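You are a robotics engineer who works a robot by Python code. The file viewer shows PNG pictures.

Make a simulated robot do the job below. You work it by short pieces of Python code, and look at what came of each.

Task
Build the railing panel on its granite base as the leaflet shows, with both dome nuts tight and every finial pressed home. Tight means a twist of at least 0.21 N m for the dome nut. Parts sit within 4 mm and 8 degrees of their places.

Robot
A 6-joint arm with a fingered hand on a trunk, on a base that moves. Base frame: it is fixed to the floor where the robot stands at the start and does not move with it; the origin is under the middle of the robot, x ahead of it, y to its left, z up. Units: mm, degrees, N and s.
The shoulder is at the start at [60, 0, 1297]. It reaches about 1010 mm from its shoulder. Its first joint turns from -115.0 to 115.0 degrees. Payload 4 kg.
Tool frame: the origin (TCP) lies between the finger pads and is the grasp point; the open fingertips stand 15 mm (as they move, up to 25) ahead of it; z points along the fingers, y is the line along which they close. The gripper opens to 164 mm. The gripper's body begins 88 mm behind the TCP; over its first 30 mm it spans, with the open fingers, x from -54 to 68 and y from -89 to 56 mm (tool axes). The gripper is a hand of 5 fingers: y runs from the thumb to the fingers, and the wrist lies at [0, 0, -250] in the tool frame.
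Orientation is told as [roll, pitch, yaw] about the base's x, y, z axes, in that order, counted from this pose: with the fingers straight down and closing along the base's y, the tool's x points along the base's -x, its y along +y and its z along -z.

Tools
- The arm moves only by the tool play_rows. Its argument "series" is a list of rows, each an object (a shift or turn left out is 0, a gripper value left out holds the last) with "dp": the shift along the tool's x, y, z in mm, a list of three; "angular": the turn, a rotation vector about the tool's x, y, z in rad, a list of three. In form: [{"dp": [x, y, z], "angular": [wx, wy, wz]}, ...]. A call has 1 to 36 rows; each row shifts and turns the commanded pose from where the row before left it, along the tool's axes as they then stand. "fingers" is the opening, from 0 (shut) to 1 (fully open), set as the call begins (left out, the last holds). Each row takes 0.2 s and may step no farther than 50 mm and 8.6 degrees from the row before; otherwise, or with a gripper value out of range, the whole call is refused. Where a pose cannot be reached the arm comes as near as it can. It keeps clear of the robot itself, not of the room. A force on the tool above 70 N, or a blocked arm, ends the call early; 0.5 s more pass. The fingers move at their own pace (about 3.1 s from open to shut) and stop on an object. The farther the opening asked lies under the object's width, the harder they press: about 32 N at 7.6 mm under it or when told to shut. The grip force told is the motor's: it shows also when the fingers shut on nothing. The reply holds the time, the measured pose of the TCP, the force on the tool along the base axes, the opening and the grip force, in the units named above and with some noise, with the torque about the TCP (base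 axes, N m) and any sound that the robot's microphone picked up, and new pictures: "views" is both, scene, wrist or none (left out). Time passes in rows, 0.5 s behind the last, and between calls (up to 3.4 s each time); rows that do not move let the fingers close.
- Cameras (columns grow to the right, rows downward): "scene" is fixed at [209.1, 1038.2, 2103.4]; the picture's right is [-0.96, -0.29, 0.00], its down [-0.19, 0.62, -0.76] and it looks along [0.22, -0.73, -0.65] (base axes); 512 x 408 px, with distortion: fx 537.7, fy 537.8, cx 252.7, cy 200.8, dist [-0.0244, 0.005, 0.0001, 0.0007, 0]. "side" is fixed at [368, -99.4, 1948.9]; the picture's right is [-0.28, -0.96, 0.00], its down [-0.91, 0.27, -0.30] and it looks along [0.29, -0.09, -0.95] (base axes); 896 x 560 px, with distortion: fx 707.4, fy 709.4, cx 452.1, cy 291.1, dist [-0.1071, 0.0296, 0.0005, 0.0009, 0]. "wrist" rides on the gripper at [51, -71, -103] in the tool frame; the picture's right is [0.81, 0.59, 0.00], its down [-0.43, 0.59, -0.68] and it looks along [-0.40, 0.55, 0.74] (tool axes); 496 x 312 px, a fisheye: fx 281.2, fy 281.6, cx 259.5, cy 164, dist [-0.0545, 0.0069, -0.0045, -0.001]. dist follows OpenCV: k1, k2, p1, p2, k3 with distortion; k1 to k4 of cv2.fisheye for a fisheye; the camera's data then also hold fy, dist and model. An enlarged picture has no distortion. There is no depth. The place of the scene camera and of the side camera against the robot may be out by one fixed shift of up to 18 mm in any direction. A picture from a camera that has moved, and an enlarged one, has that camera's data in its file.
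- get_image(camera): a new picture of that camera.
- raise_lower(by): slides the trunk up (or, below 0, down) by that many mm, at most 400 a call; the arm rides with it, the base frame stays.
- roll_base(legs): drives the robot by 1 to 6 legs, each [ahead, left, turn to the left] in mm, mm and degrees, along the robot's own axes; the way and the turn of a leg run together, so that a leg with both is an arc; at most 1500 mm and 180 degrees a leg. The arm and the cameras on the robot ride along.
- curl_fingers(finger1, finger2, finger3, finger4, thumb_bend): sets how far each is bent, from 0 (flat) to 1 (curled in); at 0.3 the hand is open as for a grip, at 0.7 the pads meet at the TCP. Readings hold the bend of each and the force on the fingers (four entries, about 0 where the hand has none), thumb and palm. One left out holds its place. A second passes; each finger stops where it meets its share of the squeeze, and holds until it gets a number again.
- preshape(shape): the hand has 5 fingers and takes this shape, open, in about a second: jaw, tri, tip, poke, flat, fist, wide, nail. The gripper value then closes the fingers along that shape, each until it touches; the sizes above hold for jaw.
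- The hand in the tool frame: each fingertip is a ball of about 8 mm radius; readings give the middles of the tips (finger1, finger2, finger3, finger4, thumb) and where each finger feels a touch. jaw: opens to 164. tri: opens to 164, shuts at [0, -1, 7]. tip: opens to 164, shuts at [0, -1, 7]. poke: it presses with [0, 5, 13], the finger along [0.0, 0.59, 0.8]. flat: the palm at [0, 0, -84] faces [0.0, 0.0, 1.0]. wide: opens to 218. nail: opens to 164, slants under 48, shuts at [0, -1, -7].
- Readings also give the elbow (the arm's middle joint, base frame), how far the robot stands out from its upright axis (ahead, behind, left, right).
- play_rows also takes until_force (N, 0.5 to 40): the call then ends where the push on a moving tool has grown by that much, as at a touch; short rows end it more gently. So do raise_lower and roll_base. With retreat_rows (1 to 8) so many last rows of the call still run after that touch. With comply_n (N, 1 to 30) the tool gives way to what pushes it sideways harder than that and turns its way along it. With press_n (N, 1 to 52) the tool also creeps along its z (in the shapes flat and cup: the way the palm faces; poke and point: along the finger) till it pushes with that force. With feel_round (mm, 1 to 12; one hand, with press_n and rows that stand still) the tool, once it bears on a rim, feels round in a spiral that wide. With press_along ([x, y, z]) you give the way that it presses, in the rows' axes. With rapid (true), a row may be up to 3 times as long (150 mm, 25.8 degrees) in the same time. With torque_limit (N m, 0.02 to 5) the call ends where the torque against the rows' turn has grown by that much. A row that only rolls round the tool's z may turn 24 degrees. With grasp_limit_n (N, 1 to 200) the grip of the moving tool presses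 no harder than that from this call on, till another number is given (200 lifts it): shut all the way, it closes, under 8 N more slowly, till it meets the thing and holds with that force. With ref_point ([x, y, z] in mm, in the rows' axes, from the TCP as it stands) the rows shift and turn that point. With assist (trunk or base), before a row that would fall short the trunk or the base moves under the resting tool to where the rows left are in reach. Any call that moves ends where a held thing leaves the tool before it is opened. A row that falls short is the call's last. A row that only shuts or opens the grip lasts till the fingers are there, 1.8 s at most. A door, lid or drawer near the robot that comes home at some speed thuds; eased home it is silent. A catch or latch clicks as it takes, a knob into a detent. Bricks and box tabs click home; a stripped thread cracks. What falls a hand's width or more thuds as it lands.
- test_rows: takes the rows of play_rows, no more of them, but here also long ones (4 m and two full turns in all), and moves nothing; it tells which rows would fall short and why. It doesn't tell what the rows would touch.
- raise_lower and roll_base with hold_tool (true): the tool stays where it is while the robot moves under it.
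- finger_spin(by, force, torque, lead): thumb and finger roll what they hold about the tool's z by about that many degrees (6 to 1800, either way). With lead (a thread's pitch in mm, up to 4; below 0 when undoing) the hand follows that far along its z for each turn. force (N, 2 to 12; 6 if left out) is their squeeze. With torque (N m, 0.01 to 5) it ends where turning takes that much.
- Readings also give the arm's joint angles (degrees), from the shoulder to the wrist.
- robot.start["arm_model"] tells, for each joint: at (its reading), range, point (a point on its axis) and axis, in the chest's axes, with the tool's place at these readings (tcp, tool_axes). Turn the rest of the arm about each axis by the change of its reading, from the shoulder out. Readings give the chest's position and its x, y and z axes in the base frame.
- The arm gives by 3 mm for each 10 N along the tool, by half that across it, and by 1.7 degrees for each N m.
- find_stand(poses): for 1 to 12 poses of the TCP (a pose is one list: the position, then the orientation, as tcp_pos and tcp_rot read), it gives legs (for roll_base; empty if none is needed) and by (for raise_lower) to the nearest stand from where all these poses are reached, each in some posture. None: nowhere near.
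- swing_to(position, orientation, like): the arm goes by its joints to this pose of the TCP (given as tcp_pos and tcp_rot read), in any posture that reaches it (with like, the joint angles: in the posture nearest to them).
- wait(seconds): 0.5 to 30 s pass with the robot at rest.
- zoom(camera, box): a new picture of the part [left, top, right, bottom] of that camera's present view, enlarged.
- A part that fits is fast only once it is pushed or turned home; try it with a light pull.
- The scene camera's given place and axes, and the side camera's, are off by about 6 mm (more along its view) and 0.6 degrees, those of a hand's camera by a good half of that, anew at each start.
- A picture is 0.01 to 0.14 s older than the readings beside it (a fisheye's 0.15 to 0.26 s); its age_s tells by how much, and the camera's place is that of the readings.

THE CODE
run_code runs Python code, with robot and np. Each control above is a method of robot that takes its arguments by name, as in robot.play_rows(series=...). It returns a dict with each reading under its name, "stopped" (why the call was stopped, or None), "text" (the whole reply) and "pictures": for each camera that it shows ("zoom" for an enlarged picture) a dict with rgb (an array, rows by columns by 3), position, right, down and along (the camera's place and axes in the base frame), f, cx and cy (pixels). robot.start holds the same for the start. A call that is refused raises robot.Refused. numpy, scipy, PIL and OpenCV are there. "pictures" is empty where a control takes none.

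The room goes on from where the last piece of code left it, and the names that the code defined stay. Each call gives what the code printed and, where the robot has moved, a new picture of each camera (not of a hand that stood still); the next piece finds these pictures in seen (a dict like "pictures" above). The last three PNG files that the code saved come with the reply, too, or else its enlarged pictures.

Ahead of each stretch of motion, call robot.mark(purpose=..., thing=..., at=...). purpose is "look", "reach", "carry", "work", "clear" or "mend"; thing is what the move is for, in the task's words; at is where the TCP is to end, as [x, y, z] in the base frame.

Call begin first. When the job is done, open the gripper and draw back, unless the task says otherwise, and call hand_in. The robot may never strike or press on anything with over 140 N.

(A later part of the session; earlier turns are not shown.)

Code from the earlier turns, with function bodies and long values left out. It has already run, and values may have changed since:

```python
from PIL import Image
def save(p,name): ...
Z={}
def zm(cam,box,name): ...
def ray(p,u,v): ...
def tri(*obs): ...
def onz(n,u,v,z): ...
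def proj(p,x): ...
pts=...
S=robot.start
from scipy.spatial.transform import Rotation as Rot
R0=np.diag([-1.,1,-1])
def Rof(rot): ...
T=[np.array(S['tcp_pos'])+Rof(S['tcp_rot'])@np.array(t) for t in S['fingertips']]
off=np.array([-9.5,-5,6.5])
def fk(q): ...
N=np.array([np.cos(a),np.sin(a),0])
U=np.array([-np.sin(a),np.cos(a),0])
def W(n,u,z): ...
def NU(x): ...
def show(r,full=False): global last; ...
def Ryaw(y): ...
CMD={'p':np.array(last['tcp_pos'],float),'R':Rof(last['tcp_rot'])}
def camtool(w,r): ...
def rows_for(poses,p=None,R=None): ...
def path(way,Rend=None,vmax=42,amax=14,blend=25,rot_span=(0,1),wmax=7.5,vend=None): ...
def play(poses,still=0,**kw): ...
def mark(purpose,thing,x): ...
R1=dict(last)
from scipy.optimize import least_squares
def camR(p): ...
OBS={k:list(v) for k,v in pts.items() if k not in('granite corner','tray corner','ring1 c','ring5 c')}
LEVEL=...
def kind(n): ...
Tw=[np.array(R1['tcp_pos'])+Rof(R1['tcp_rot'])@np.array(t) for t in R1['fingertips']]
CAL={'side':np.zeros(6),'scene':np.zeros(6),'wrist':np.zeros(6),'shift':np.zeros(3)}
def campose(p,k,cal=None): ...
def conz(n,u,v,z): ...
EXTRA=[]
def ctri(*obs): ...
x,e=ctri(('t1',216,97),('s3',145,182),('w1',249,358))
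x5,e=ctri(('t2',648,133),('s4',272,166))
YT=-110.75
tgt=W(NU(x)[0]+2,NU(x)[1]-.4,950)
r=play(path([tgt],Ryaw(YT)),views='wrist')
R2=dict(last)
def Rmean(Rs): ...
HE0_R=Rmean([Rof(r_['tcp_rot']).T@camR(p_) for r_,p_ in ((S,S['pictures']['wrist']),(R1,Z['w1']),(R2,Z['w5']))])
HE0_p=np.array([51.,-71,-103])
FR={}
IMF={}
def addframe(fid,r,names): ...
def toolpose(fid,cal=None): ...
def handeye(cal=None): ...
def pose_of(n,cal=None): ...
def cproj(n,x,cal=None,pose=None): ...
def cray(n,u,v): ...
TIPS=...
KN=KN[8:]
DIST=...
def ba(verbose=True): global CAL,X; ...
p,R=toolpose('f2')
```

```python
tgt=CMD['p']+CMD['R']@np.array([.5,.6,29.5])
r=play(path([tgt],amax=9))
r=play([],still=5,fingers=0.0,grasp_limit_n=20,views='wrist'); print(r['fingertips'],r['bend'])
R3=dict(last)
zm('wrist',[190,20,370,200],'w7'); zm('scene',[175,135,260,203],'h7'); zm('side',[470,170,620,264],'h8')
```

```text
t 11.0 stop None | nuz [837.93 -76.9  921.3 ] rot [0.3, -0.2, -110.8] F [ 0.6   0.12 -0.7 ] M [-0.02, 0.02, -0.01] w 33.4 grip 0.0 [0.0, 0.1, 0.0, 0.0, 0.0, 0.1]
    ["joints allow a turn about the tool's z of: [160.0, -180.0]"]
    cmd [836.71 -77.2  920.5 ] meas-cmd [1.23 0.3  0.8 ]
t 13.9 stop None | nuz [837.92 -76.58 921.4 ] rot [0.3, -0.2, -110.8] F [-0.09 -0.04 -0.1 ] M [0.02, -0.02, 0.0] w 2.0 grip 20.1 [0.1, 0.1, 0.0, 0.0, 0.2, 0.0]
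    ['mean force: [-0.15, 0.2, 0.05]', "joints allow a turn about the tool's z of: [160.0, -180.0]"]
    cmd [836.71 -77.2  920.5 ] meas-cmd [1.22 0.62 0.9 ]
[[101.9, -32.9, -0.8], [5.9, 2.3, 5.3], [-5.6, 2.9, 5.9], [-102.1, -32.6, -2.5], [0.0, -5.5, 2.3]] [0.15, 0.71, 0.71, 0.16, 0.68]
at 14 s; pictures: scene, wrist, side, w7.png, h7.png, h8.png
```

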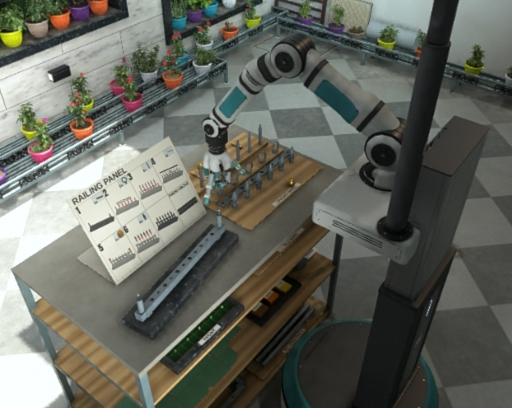

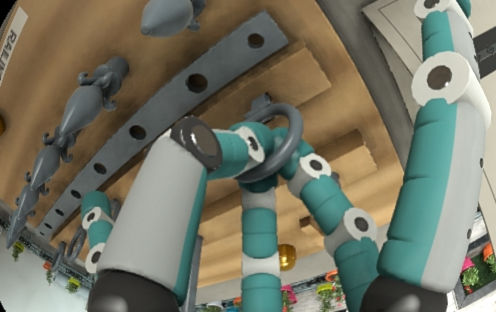

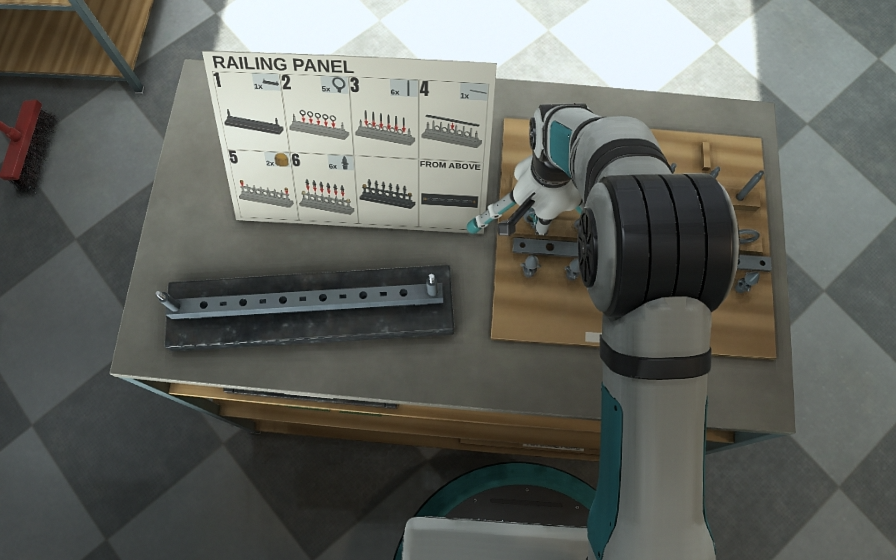

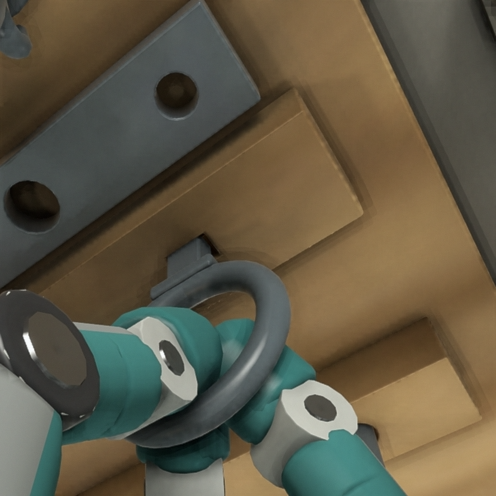

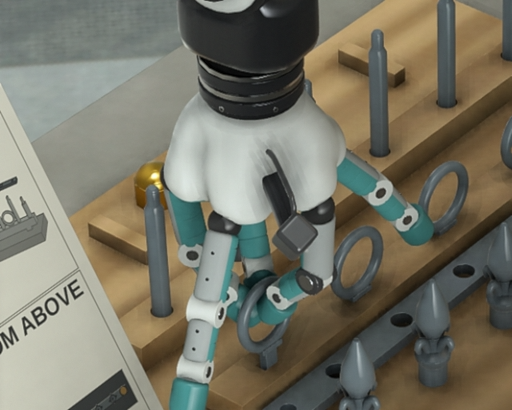

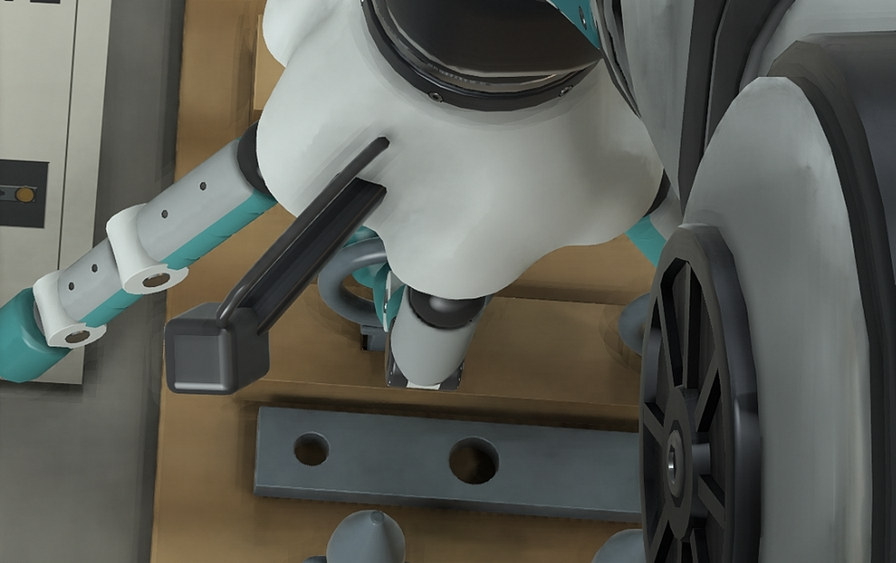

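```python
from scipy import ndimage as ndi
from PIL import ImageDraw
def img(n): return np.asarray(Z[n]['rgb']).astype(np.float32)
def samp(I,uv): return np.stack([ndi.map_coordinates(I[...,c],[uv[...,1],uv[...,0]],order=1,mode='nearest') for c in range(I.shape[2])],-1)
def overlay(n,curves,name,scale=2,crop=None):
    im=Image.fromarray(np.asarray(Z[n]['rgb']).astype(np.uint8)); x0,y0=0,0
    if crop: im=im.crop(crop); x0,y0=crop[:2]
    im=im.resize((im.width*scale,im.height*scale),Image.BICUBIC); d=ImageDraw.Draw(im)
    cols=['red','yellow','lime','magenta','cyan','orange']
    for i,c in enumerate(curves):
        for u,v in np.atleast_2d(c):
            a,b=(u-x0+.5)*scale,(v-y0+.5)*scale; d.ellipse([a-.8,b-.8,a+.8,b+.8],fill=cols[i%6])
    im.save(name)
def torus_sil(c,R,o,Rm=20.5,rt=3.5,n=72):
    # R columns: x along the ring's plane, y normal, z up
    a=np.linspace(0,2*np.pi,n,endpoint=False); rad=np.outer(np.cos(a),R[:,0])+np.outer(np.sin(a),R[:,2]); t=-np.outer(np.sin(a),R[:,0])+np.outer(np.cos(a),R[:,2])
    m=c+Rm*rad; v=m-o; v/=np.linalg.norm(v,axis=1)[:,None]; s=np.cross(t,v); s/=np.linalg.norm(s,axis=1)[:,None]; s*=np.sign((s*rad).sum(1))[:,None]
    return np.r_[m+rt*s,m-rt*s],np.r_[s,-s]
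def sphere_sil(c,r,o,n=48):
    v=c-o;v/=np.linalg.norm(v);a=np.cross(v,[.3,.2,1]);a/=np.linalg.norm(a);b=np.cross(v,a);t=np.linspace(0,2*np.pi,n)
    return c+r*(np.outer(np.cos(t),a)+np.outer(np.sin(t),b))
addframe('f3',R3,['w7'])
for k,uv in {'rail end L':(176,96),'rail h1':(32,205),'rail cFL':(259,93),'ringblock corner':(299,104),'rb FL':(363,212),'pb NL':(444,352),'pb FL':(483,421)}.items(): OBS[k].append(('w7',*uv))
OBS['ring1 c']=OBS['ring1 c'][:2]
ba(False); print(CAL,handeye()[0])
RT=np.array([U,-N,[0,0,1]]).T
for n,f_ in (('w6','f2'),('w7','f3')):
    o,_=pose_of(n); p,R=toolpose(f_); print(f_,NU(p))
    c=X['ring1 c']+np.array([0,0,0 if n=='w6' else 13])
    overlay(n,[cproj(n,torus_sil(c,RT,o)[0])[0]]+[cproj(n,sphere_sil(p+R@FR[f_]['tips'][i],10,o))[0] for i in (1,2,4)],'o_'+n+'.png')
print(NU(X['ring1 c']),NU(X['ringblock corner']))
n='h7';o,_=pose_of(n); overlay(n,[cproj(n,torus_sil(c,RT,o)[0])[0]]+[cproj(n,sphere_sil(p+R@FR['f3']['tips'][i],10,o))[0] for i in (0,1,2,3,4)],'o_h7.png')
```

```text
f3 [835.82 -75.68 920.27] [837.92 -76.58 921.4 ] [   0.24   -0.08 -110.85] [0.3, -0.2, -110.8]
{'side': array([ 0.17,  0.01, -0.8 ,  0.09, -0.13, -0.01]), 'scene': array([ 0.73,  0.04,  1.85,  0.17, -0.01, -0.05]), 'wrist': array([-1.65, -1.73,  3.59,  0.31,  0.1 ,  0.12]), 'shift': array([-9.3 , -8.46, -1.55]), 'f1': array([ 0.83,  0.98, -1.06,  0.05, -0.05, -0.02]), 'f2': array([-0.33, -0.36,  0.77, -0.01,  0.01,  0.03]), 'f3': array([-0.66, -0.45,  0.18, -0.  ,  0.04, -0.01])} [ 48.99 -71.03 -99.18]
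f2 [834.45 -77.28 950.33]
f3 [836.41 -76.78 921.01]
[834.06 -75.32 896.24] [818.52 -35.37 873.09]
at 14 s; pictures: o_w6.png, o_w7.png, o_h7.png
```

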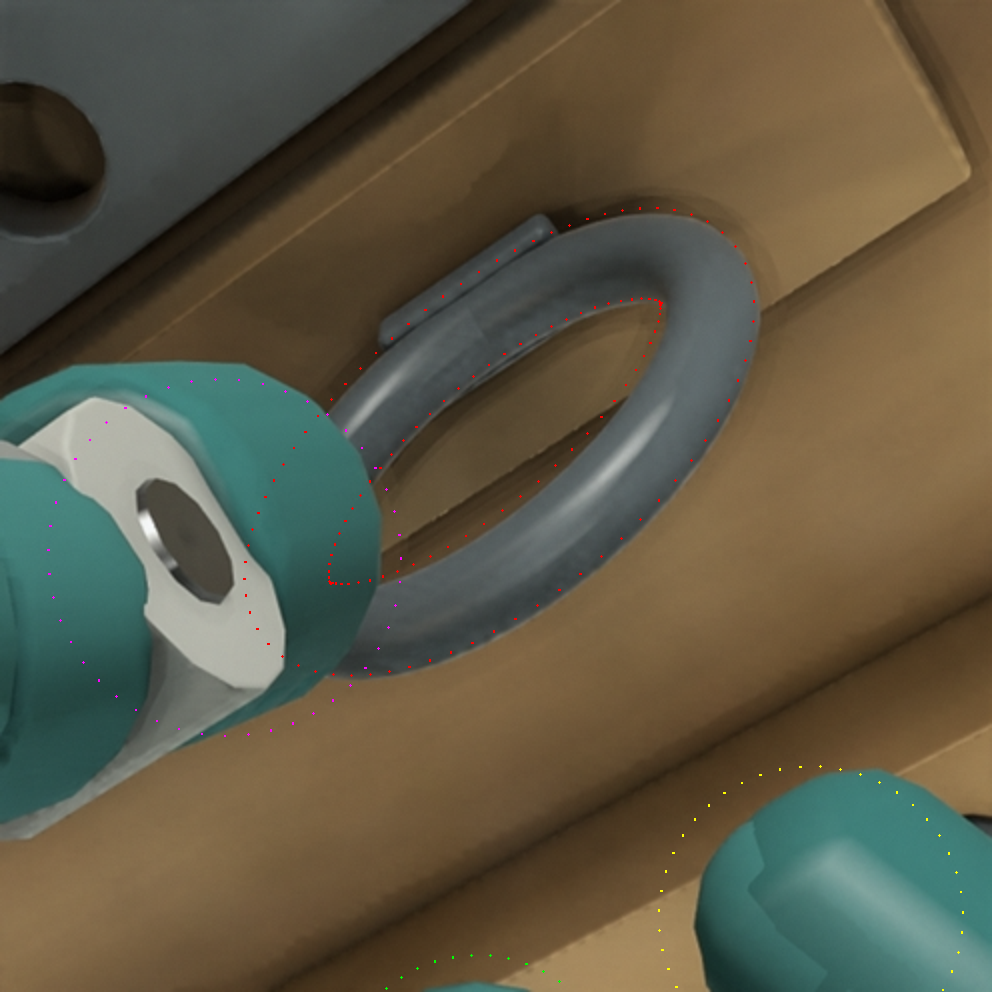

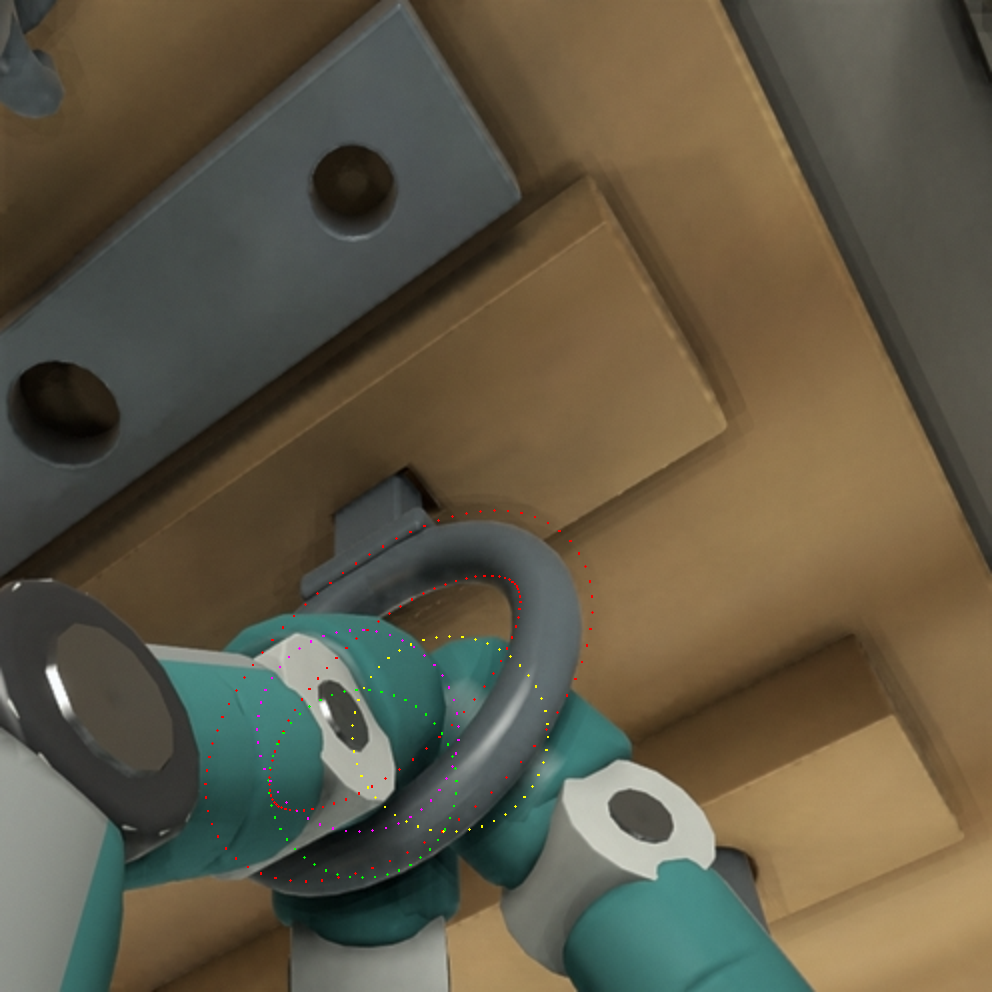

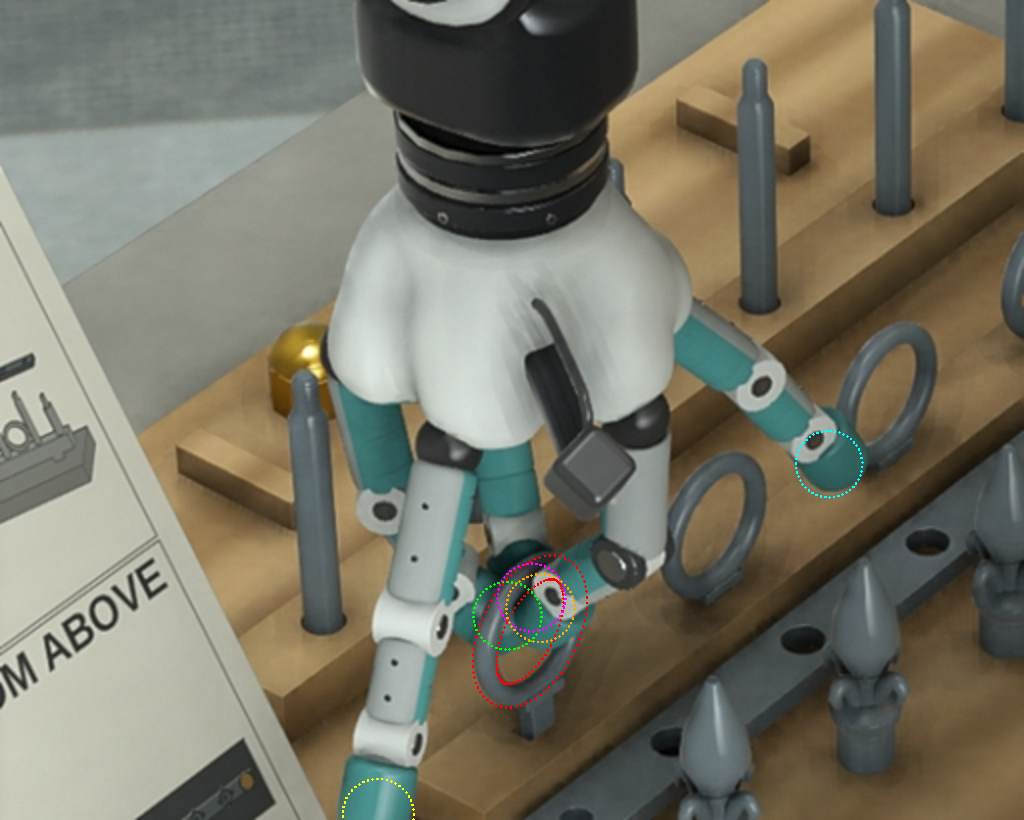

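```python
def in_tool_ray(n,u,v):
    o,d=cray(n,u,v); p,R=toolpose(IMF.get(n,'f3')); return R.T@(o-p),R.T@d
def on_plane(o,d,nrm,c): nrm=np.array(nrm,float); return o+d*(c-o@nrm)/(d@nrm)
p,R=toolpose('f3')
x,e=ctri(('w7',171.5,357.5),('h7',275.5,297),('h8',392,305)); print('thumb DIP',R.T@(x-p),e)
for nm,n,uv in [('thumb DIP f3','w7',(171.5,357.5)),('thumb PIP f3','w7',(56,349)),('thumb DIP f2','w6',(92.5,270)),('thumb PIP f1','w4',(55,205))]:
    for xx in (7,9): print(nm,xx,on_plane(*in_tool_ray(n,*uv),[1,0,0],xx))
r2=np.array([.588,.809,0]); n2=np.array([.809,-.588,0])
for nm,n,uv in [('f2 DIP f3','w7',(320,407.5)),('f2 DIP f1','w2',(417,307))]:
    for xx in (7,9): 
        x=on_plane(*in_tool_ray(n,*uv),n2,xx); print(nm,xx,x,'radial',x@r2)
zm('wrist',[200,70,330,200],'w8'); zm('wrist',[120,60,400,312],'w9')
zm('scene',[195,165,245,205],'h9')
```

```text
thumb DIP [  6.14 -16.98 -11.47] 1.6519578322897968
thumb DIP f3 7 [  7.   -16.85 -12.14]
thumb DIP f3 9 [  9.   -19.44 -16.28]
thumb PIP f3 7 [  7.   -40.24 -34.44]
thumb PIP f3 9 [  9.   -41.71 -37.52]
thumb DIP f2 7 [  7.   -34.21 -10.49]
thumb DIP f2 9 [  9.   -35.96 -14.72]
thumb PIP f1 7 [  7.   -54.58 -35.69]
thumb PIP f1 9 [  9.   -55.36 -38.71]
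f2 DIP f3 7 [19.46 14.87 -4.72] radial 23.471069520072266
f2 DIP f3 9 [20.25 12.56 -7.26] radial 22.069615054393967
f2 DIP f1 7 [29.31 28.43 -7.07] radial 40.23558194320162
f2 DIP f1 9 [29.84 25.75 -9.55] radial 38.383440732878064
at 14 s; pictures: w8.png, w9.png, h9.png
```

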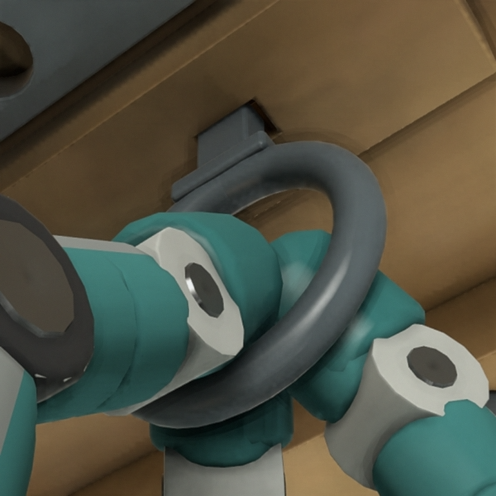

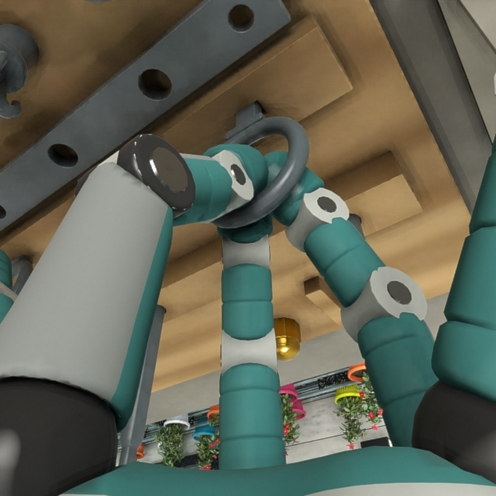

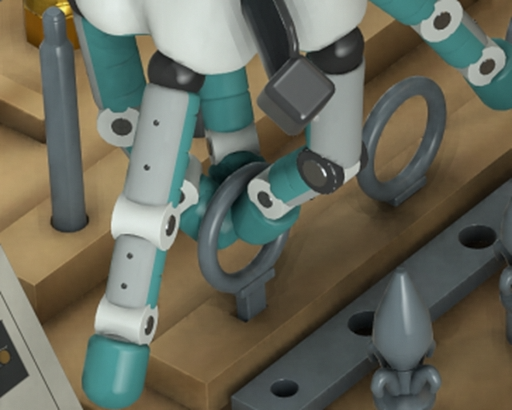

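```python
tgt=CMD['p']+W(-1,1.2,3.3)
mark('mend','first ring',tgt)
c0=(CMD['p'].copy(),CMD['R'].copy())
r=play([c0,c0,c0]+[(c0[0]+(tgt-c0[0])*f,c0[1]) for f in (.5,1)],fingers=0.13,views='wrist'); print(r['fingertips'],r['bend'])
R4=dict(last)
zm('wrist',[190,20,370,200],'w10'); zm('scene',[195,165,245,205],'h10')
```

```text
t 15.9 stop None | nuz [835.42 -74.75 924.1 ] rot [0.3, -0.2, -110.8] F [-0.29  0.21 -0.5 ] M [0.02, 0.04, 0.01] w 20.8 grip 0.1 [0.1, 0.0, 0.0, 0.0, 0.0, 0.0]
    ["joints allow a turn about the tool's z of: [160.0, -180.0]"]
    cmd [835.71 -76.   923.8 ] meas-cmd [-0.29  1.26  0.3 ]
[[112.4, -36.0, -10.1], [11.3, 15.5, 6.8], [-10.7, 15.1, 6.0], [-110.5, -34.7, -7.9], [0.0, -18.4, 7.9]] [0.0, 0.65, 0.65, 0.05, 0.65]
at 16 s; pictures: scene, wrist, side, w10.png, h10.png
```

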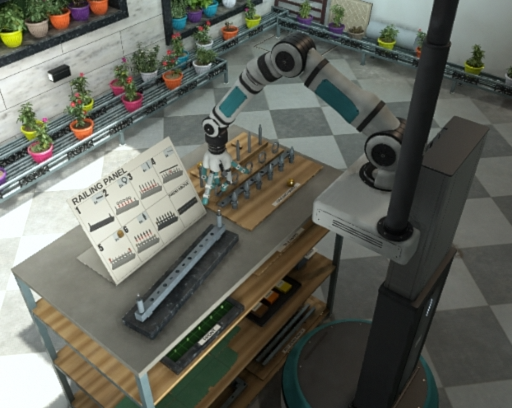

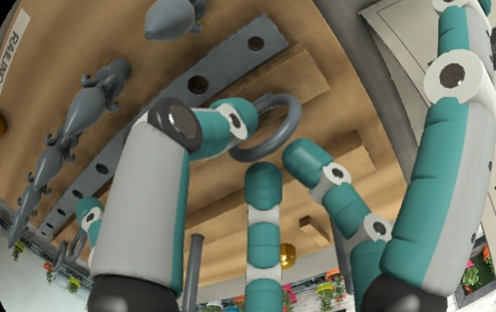

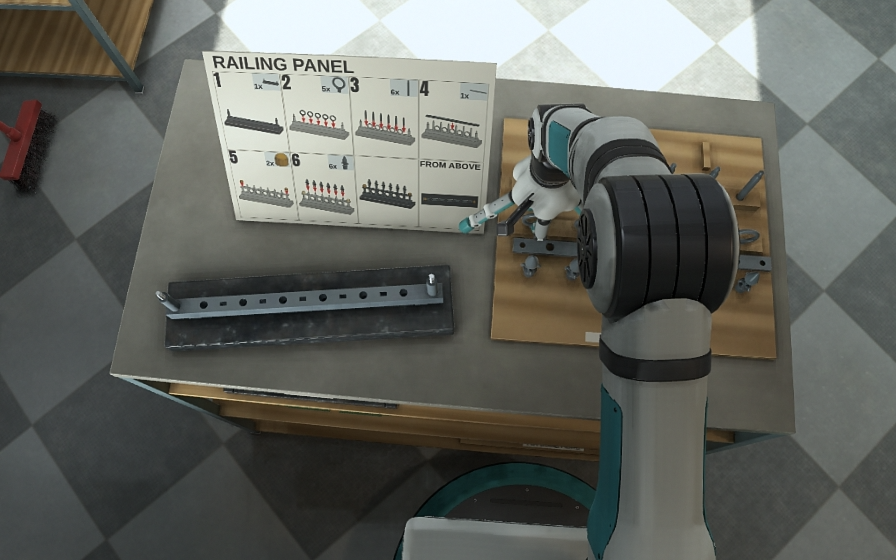

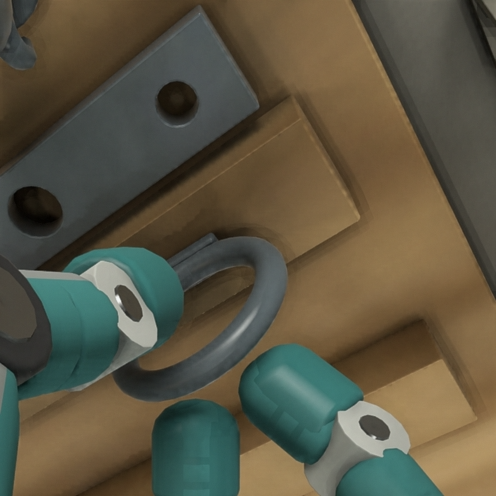

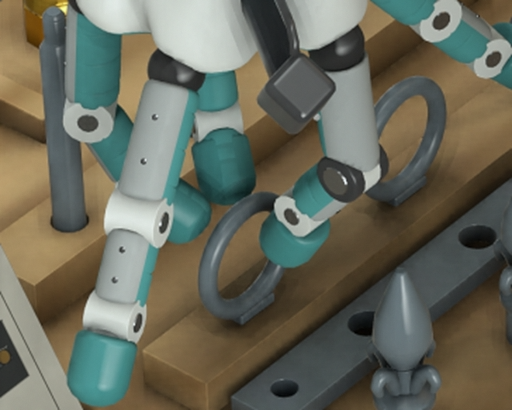

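```python
addframe('f4',R4,['w10'])
r=play([],still=6,fingers=0.0,grasp_limit_n=7,views='wrist'); print(r['fingertips'],r['bend'])
R5=dict(last)
zm('wrist',[190,20,370,200],'w11'); zm('scene',[195,165,245,205],'h11')
```

```text
f4 [833.93 -73.25 924.45] [835.42 -74.75 924.1 ] [   0.12    0.   -110.83] [0.3, -0.2, -110.8]
t 18.2 stop None | nuz [835.51 -74.71 923.9 ] rot [0.3, -0.2, -110.8] F [ 0.43  0.27 -0.3 ] M [-0.01, 0.01, 0.0] w 0.1 grip 6.8 [0.1, 0.0, 0.0, 0.0, 0.1, 0.0]
    ['mean force: [0.11, 0.11, -0.05]', "joints allow a turn about the tool's z of: [160.0, -180.0]"]
    cmd [835.71 -76.   923.8 ] meas-cmd [-0.2   1.29  0.1 ]
[[111.1, -36.7, -9.8], [5.1, 2.4, 9.1], [-7.6, 5.3, 8.6], [-110.1, -36.0, -7.8], [-0.2, -7.9, 6.6]] [0.0, 0.69, 0.69, 0.05, 0.69]
at 18 s; pictures: scene, wrist, side, w11.png, h11.png
```

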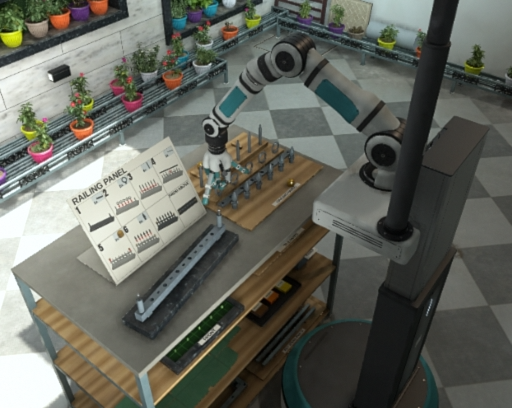

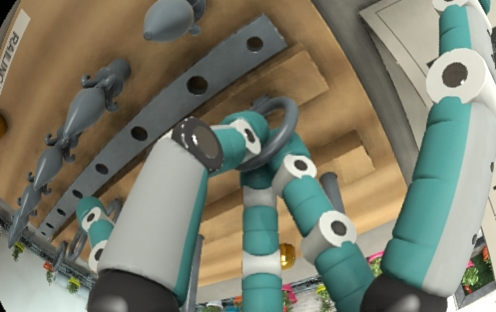

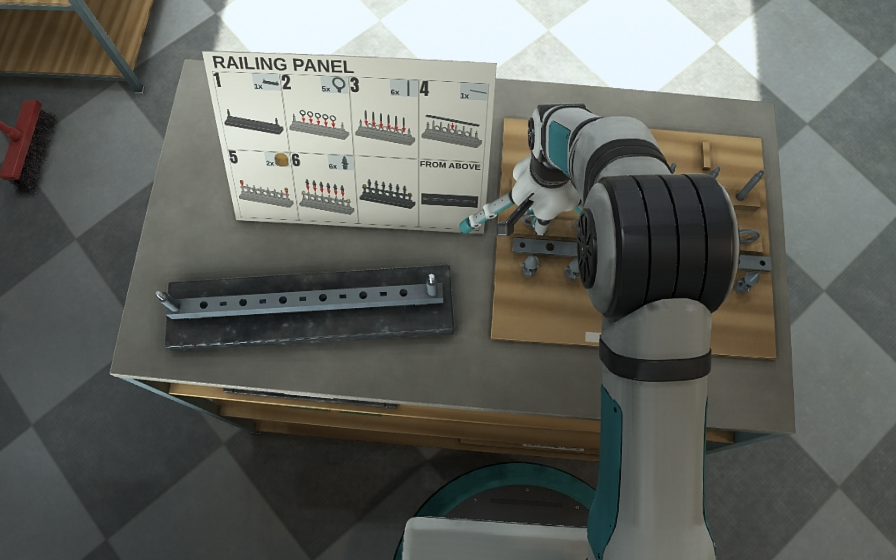

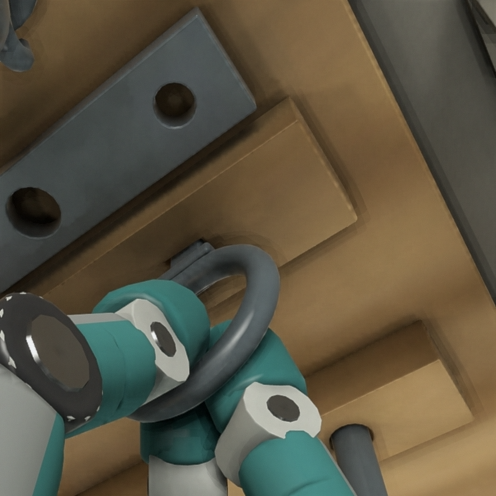

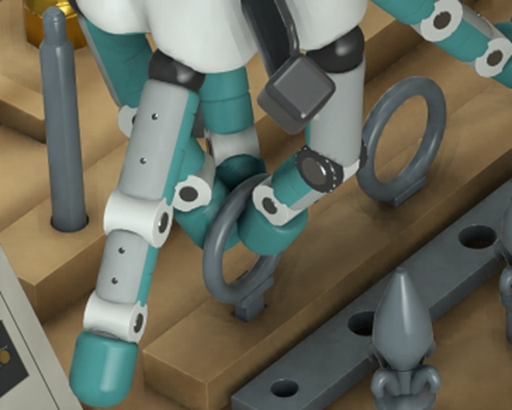

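```python
addframe('f5',R5,['w11']); IMF['w8']='f3'; IMF['w9']='f3'
for k,uv in {'rail end L':(177,103.5),'rail h1':(35.5,211),'rail cNL':(199,8),'rail cFL':(258,104),'ringblock corner':(297,114),'rb FL':(360,219),'pb NL':(439,353),'pb FL':(476,420)}.items(): OBS[k].append(('w10',*uv))
for k,uv in {'rail end L':(174,105),'rail h1':(33,212),'rail cNL':(196,10),'rail cFL':(256,106),'ringblock corner':(295,116),'rb FL':(357,220),'pb NL':(436,354),'pb FL':(473,421)}.items(): OBS[k].append(('w11',*uv))
ba(False); print(CAL,handeye()[0])
def find_edges(I,uv,nrm,w,ok=None,minc=6):
    s=np.arange(-w,w+.01,.5); pts_=uv[:,None,:]+s[None,:,None]*nrm[:,None,:]
    C=samp(I,pts_); C=ndi.gaussian_filter1d(C,1.2,axis=1,mode='nearest')
    G=np.linalg.norm(np.gradient(C,axis=1),axis=2)*2
    Gw=G*np.exp(-(s/(w*1.0))**2)[None]
    k=np.clip(np.argmax(Gw,1),1,len(s)-2); i=np.arange(len(uv))
    a,b,c=G[i,k-1],G[i,k],G[i,k+1]; dd=np.clip(.5*(a-c)/np.minimum(a-2*b+c,-1e-6),-1,1)
    d=s[k]+.5*dd; e=uv+d[:,None]*nrm
    good=(b>minc)&(e[:,0]>3)&(e[:,1]>3)&(e[:,0]<I.shape[1]-4)&(e[:,1]<I.shape[0]-4)&(k>1)&(k<len(s)-2)
    if ok is not None: good&=ok(samp(I,e-3*nrm),samp(I,e+3*nrm))
    return e,good
def isteal(c): return (c[:,1]-c[:,0]>.35*c[:,1])
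def isgrey(c): return (c[:,2]>c[:,0]*.98)&~isteal(c)&(c[:,1]<160)
def fit_model(views,model,x0,prior,ws=(12,8,5,3,3),ok=None,minc=4,draw=None):
    """views: names or (name,pose fn); model(x,o)->(pts,outward normals); prior: sigma per parameter"""
    x=np.array(x0,float); x0=x.copy(); prior=np.array(prior,float)
    def pose(v,x): return v[1](x) if isinstance(v,tuple) else pose_of(v)
    def nm(v): return v[0] if isinstance(v,tuple) else v
    for w in ws:
        data=[]
        for v in views:
            ps=pose(v,x); Pm,Nm=model(x,ps[0]); uv,mm=cproj(nm(v),Pm,pose=ps); n2=cproj(nm(v),Pm+.1*Nm,pose=ps)[0]-uv; n2/=np.linalg.norm(n2,axis=1)[:,None]+1e-9
            e,g=find_edges(img(nm(v)),uv,n2,w,ok,minc); data.append((v,e,n2,g))
        def f(x):
            r=[(x-x0)/prior]
            for v,e,n2,g in data:
                ps=pose(v,x); uv,_=cproj(nm(v),model(x,ps[0])[0],pose=ps); r.append((((uv-e)*n2).sum(1))[g]/1.0)
            return np.concatenate(r)
        s=least_squares(f,x,loss='cauchy',f_scale=max(.7,w/6)); x=s.x
    res=s.fun[len(x):]
    if draw:
        for (v,e,n2,g),d in zip(data,draw):
            ps=pose(v,x); overlay(nm(v),[cproj(nm(v),model(x,ps[0])[0],pose=ps)[0],e[g]],d)
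    sd=np.sqrt(np.diag(np.linalg.inv(s.jac.T@s.jac)))
    return x,dict(n=[int(d[3].sum()) for d in data],med=round(float(np.median(abs(res))),2),sd=sd)
def ring_model(x,o): return torus_sil(W(*x[:3]),RT@Rot.from_rotvec(np.radians(x[3:6])).as_matrix(),o,n=90)
okring=lambda a,b:isgrey(a)&~isgrey(b)
for n,f_,dz in (('w1','f1',0),('w6','f2',0),('w10','f4',0),('w7','f3',12),('w11','f5',7)):
    x,i=fit_model([n],ring_model,np.r_[NU(X['ring1 c'])+[0,0,dz],0,0,0],[3,3,3,3,3,3],ok=okring,draw=['o_'+n+'.png'])
    p,R=toolpose(f_); print(n,x,i,'tool',R.T@(W(*x[:3])-p),NU(p))
for n,dz in (('h10',0),('h9',12),('h11',7)):
    x,i=fit_model([n],ring_model,np.r_[NU(X['ring1 c'])+[0,0,dz],0,0,0],[.3,3,3,1,1,1],ok=okring); print(n,x,i)
```

```text
f5 [834.06 -73.29 924.34] [835.51 -74.71 923.9 ] [   0.12    0.01 -110.82] [0.3, -0.2, -110.8]
{'side': array([ 0.12,  0.11, -0.46,  0.12, -0.14,  0.  ]), 'scene': array([ 0.72, -0.11,  1.66,  0.17, -0.03, -0.03]), 'wrist': array([-1.74, -1.79,  3.62,  0.31,  0.12,  0.09]), 'shift': array([-9.67, -8.26, -1.14]), 'f1': array([ 1.22,  1.25, -0.86,  0.05, -0.06, -0.04]), 'f2': array([ 0.06, -0.12,  0.96, -0.01, -0.01,  0.02]), 'f3': array([-0.16, -0.26,  0.25,  0.  ,  0.03, -0.03]), 'f4': array([-0.65, -0.61, -0.14, -0.01,  0.02,  0.01]), 'f5': array([-0.42,  0.04, -0.03, -0.  ,  0.01,  0.05])} [ 48.93 -71.1  -99.12]
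w1 [834.08 -74.7  897.46  -0.34  -9.93  -0.44] {'n': [125], 'med': 0.36, 'sd': array([0.5 , 0.32, 1.33, 0.27, 2.95, 0.19])} tool [-1.69 -0.77 87.58] [834.43 -73.04 985.04]
w6 [835.27 -75.06 895.53   0.14   0.86  -0.24] {'n': [96], 'med': 0.29, 'sd': array([0.25, 0.13, 0.53, 0.18, 3.38, 0.18])} tool [ 2.01  0.38 54.99] [834.72 -76.92 950.52]
w10 [835.48 -75.22 896.35   0.09   0.23   0.03] {'n': [102], 'med': 0.25, 'sd': array([0.25, 0.13, 0.41, 0.2 , 2.86, 0.26])} tool [-0.36  1.1  27.78] [834.28 -74.8  924.13]
w7 [836.52 -77.02 907.65   3.56  15.62   1.35] {'n': [81], 'med': 0.2, 'sd': array([0.57, 0.32, 0.8 , 0.26, 3.45, 0.55])} tool [-0.56 -0.34 13.43] [836.81 -76.43 921.08]
w11 [834.34 -75.34 902.8   -0.43  -0.22   5.22] {'n': [75], 'med': 0.19, 'sd': array([0.37, 0.15, 0.55, 0.27, 2.86, 0.44])} tool [-1.19 -0.11 21.29] [834.37 -74.11 924.09]
h10 [834.36 -75.15 897.91  -0.24   0.    -0.56] {'n': [125], 'med': 0.21, 'sd': array([0.31, 0.36, 0.38, 0.22, 1.  , 0.35])}
h9 [834.33 -75.49 910.08   3.99  -0.     0.63] {'n': [116], 'med': 0.25, 'sd': array([0.3 , 0.35, 0.37, 0.27, 1.  , 0.43])}
h11 [834.34 -76.06 904.77  -0.33   0.     3.84] {'n': [101], 'med': 0.24, 'sd': array([0.3 , 0.35, 0.37, 0.31, 1.  , 0.41])}
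at 18 s; pictures: o_w10.png, o_w7.png, o_w11.png
```

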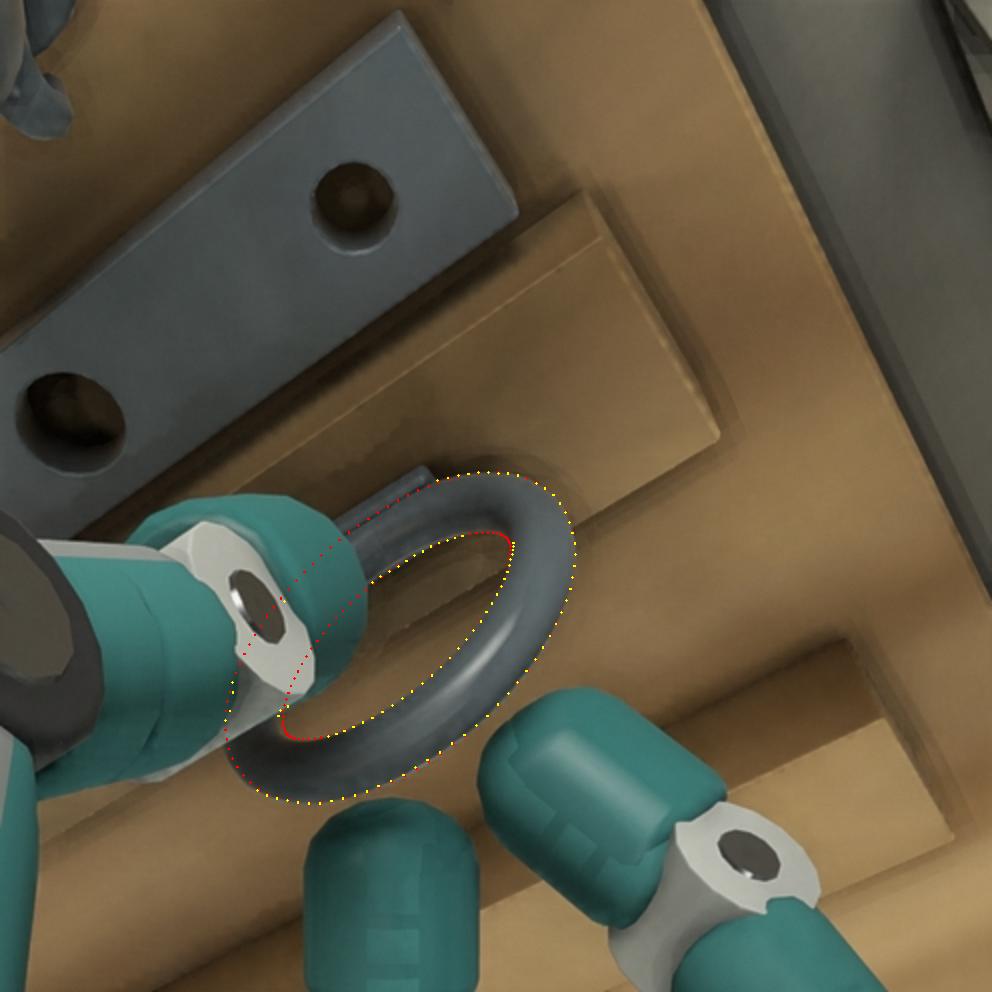

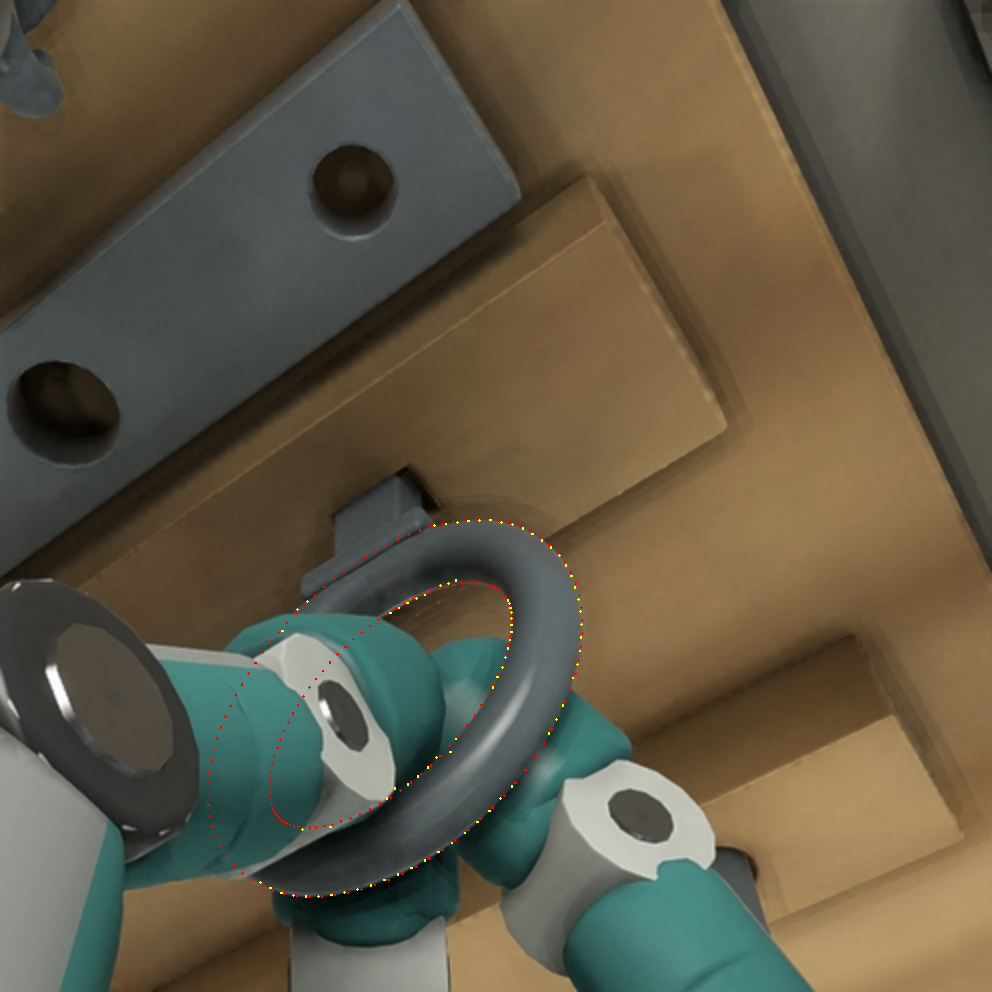

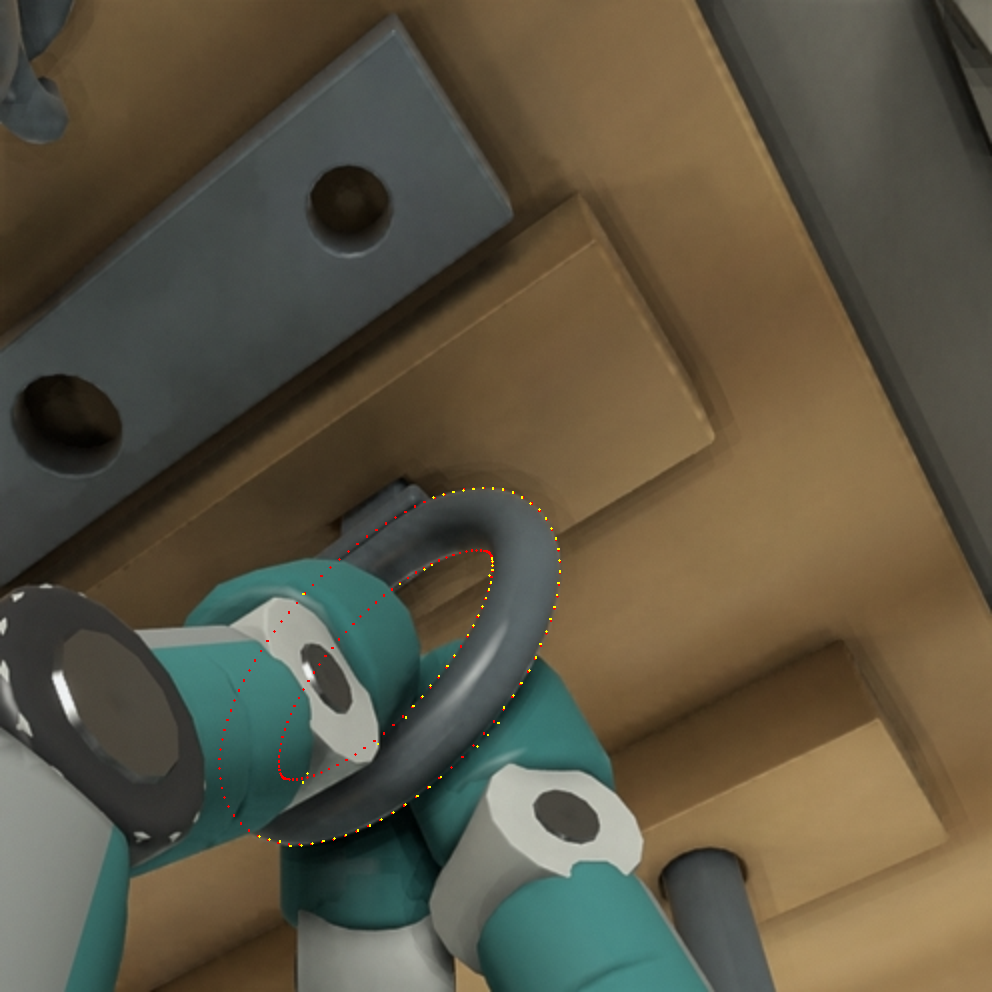

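```python
tgt=CMD['p']+W(0,-.2,5.0)
mark('mend','first ring',tgt)
c0=(CMD['p'].copy(),CMD['R'].copy())
r=play([c0,c0]+[(c0[0]+(tgt-c0[0])*f,c0[1]) for f in (.5,1)],fingers=0.13); print(r['fingertips'],r['bend'])
r=play([],still=6,fingers=0.0,grasp_limit_n=7,views='wrist'); print(r['fingertips'],r['bend'])
R6=dict(last)
zm('wrist',[190,20,370,200],'w12'); zm('scene',[195,165,245,205],'h12'); addframe('f6',R6,['w12'])
```

```text
t 19.9 stop None | nuz [833.85 -75.98 928.7 ] rot [0.3, -0.2, -110.8] F [ 0.94  0.35 -0.3 ] M [0.03, 0.03, -0.01] w 22.4 grip 0.0 [0.0, 0.1, 0.0, 0.1, 0.0, 0.1]
    ["joints allow a turn about the tool's z of: [160.0, -180.0]"]
    cmd [835.71 -76.2  928.8 ] meas-cmd [-1.86  0.23 -0.1 ]
[[112.8, -36.3, -11.5], [10.8, 15.1, 6.0], [-10.5, 15.0, 7.4], [-111.7, -36.3, -8.6], [0.1, -19.0, 5.9]] [0.0, 0.65, 0.65, 0.0, 0.64]
t 22.2 stop None | nuz [834.07 -76.   928.7 ] rot [0.3, -0.2, -110.8] F [ 0.87 -0.32  0.1 ] M [0.0, -0.01, 0.0] w 3.3 grip 7.1 [0.1, 5.6, 5.7, 0.0, 6.6, 0.1]
    ['mean force: [-0.03, -0.1, 0.37]', 'touch: [-, [3.5, 4.4, 8.2], [-2.5, 3.8, 7.9], -, [1.2, -4.7, 8.8]]', "joints allow a turn about the tool's z of: [160.0, -180.0]"]
    cmd [835.71 -76.2  928.8 ] meas-cmd [-1.64  0.2  -0.1 ]
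[[91.4, -29.9, 3.3], [7.0, 7.1, 6.6], [-6.0, 6.4, 6.2], [-99.8, -32.2, 0.0], [0.4, -11.2, 6.0]] [0.24, 0.69, 0.69, 0.17, 0.68]
f6 [833.75 -75.44 927.84] [834.07 -76.   928.7 ] [   0.05   -0.09 -110.79] [0.3, -0.2, -110.8]
at 22 s; pictures: scene, wrist, side, w12.png, h12.png
```

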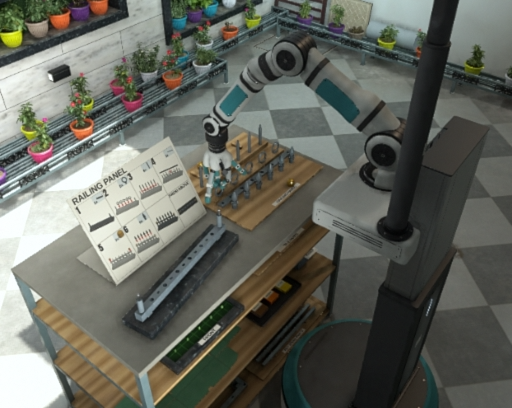

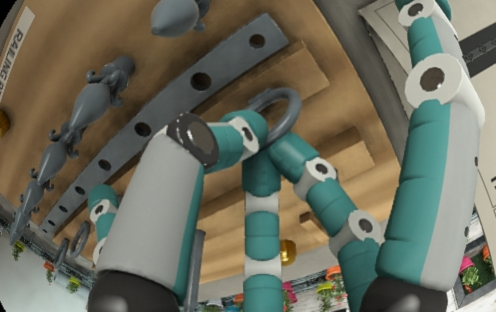

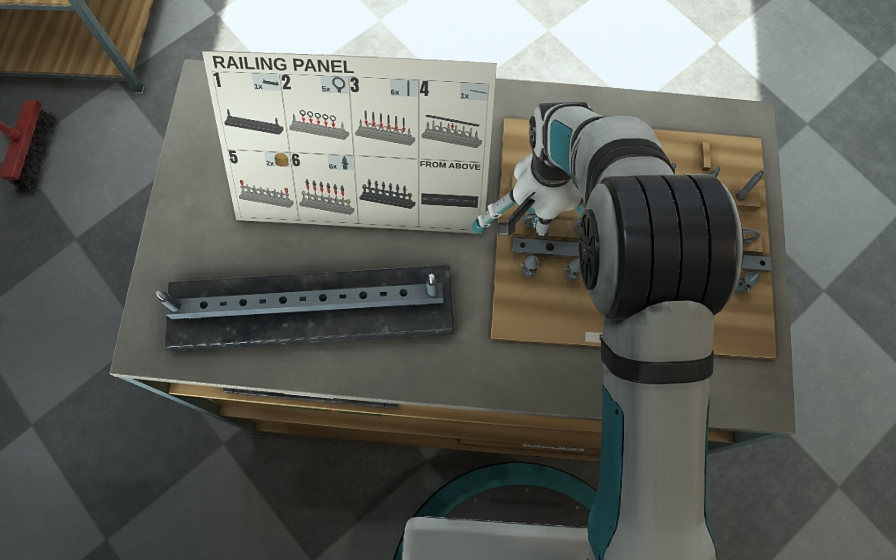

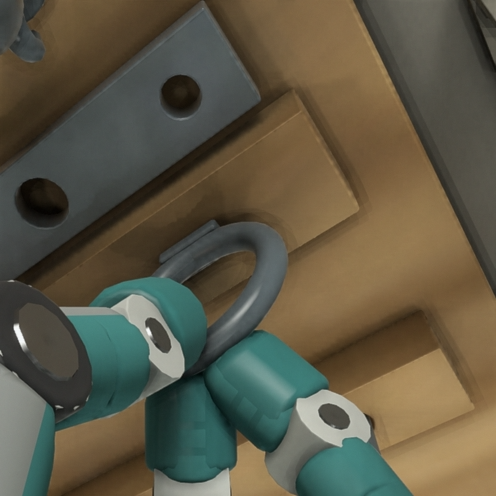

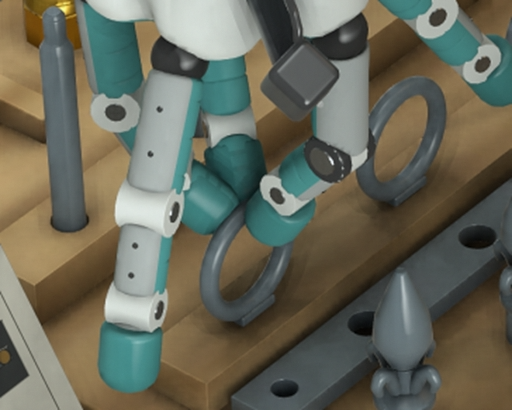

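```python
def ring_tool(n,x0=(0,-1,32),prior=(3,3,3,4,.01,4),draw=None):
    hp,hR=handeye()
    RR=np.array([[1,0,0],[0,-1,0],[0,0,-1.]]).T
    m=lambda x,o:torus_sil(x[:3],RR@Rot.from_rotvec(np.radians(x[3:6])).as_matrix(),o,n=90)
    x,i=fit_model([(n,lambda x:(hp,hR))],m,np.r_[x0,0,0,0],prior,ok=okring,draw=[draw] if draw else None)
    print(n,'ring in tool',x,i); return x
ring_tool('w12')
GR1=CMD['p'].copy()
mark('carry','first ring',W(688,155,970))
r=play(path([CMD['p']+[0,0,10]],amax=4),still=2,views='wrist'); print(r['fingertips'],r['bend'])
R7=dict(last)
zm('wrist',[190,20,370,200],'w13'); zm('scene',[195,165,245,205],'h13'); addframe('f7',R7,['w13'])
ring_tool('w13')
```

```text
w12 ring in tool [ 0.85  0.55 32.5   0.29 -0.    1.22] {'n': [82], 'med': 0.24, 'sd': array([0.17, 0.42, 0.75, 0.24, 0.01, 0.35])}
t 23.8 stop stopped in row 5: the held thing left the tool; the commanded pose is now the measured one | nuz [835.38 -75.51 940.  ] rot [0.3, -0.2, -110.8] F [ 1.06  0.29 -0.6 ] M [-0.02, 0.01, -0.02] w 0.9 grip 7.2 [0.0, 0.0, 0.0, 0.1, 0.1, 0.0]
    ['mean force: [0.36, 0.01, -0.22]', "joints allow a turn about the tool's z of: [160.0, -180.0]", 'stopped in row 5: the held thing left the tool; the commanded pose is now the measured one']
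    cmd [835.38 -75.51 940.  ] meas-cmd [0. 0. 0.]
[[89.7, -29.5, 4.7], [7.4, 5.1, 5.7], [-6.1, 4.4, 7.5], [-99.8, -32.2, 0.0], [0.3, -5.5, 5.0]] [0.27, 0.7, 0.7, 0.17, 0.69]
f7 [833.29 -74.93 940.32] [835.38 -75.51 940.  ] [   0.21   -0.19 -110.91] [0.3, -0.2, -110.8]
w13 ring in tool [-0.09 -0.08 35.42  6.46  0.    6.47] {'n': [42], 'med': 0.39, 'sd': array([0.7 , 1.03, 1.8 , 0.65, 0.01, 0.66])}
at 24 s; pictures: scene, wrist, side, w13.png, h13.png
```

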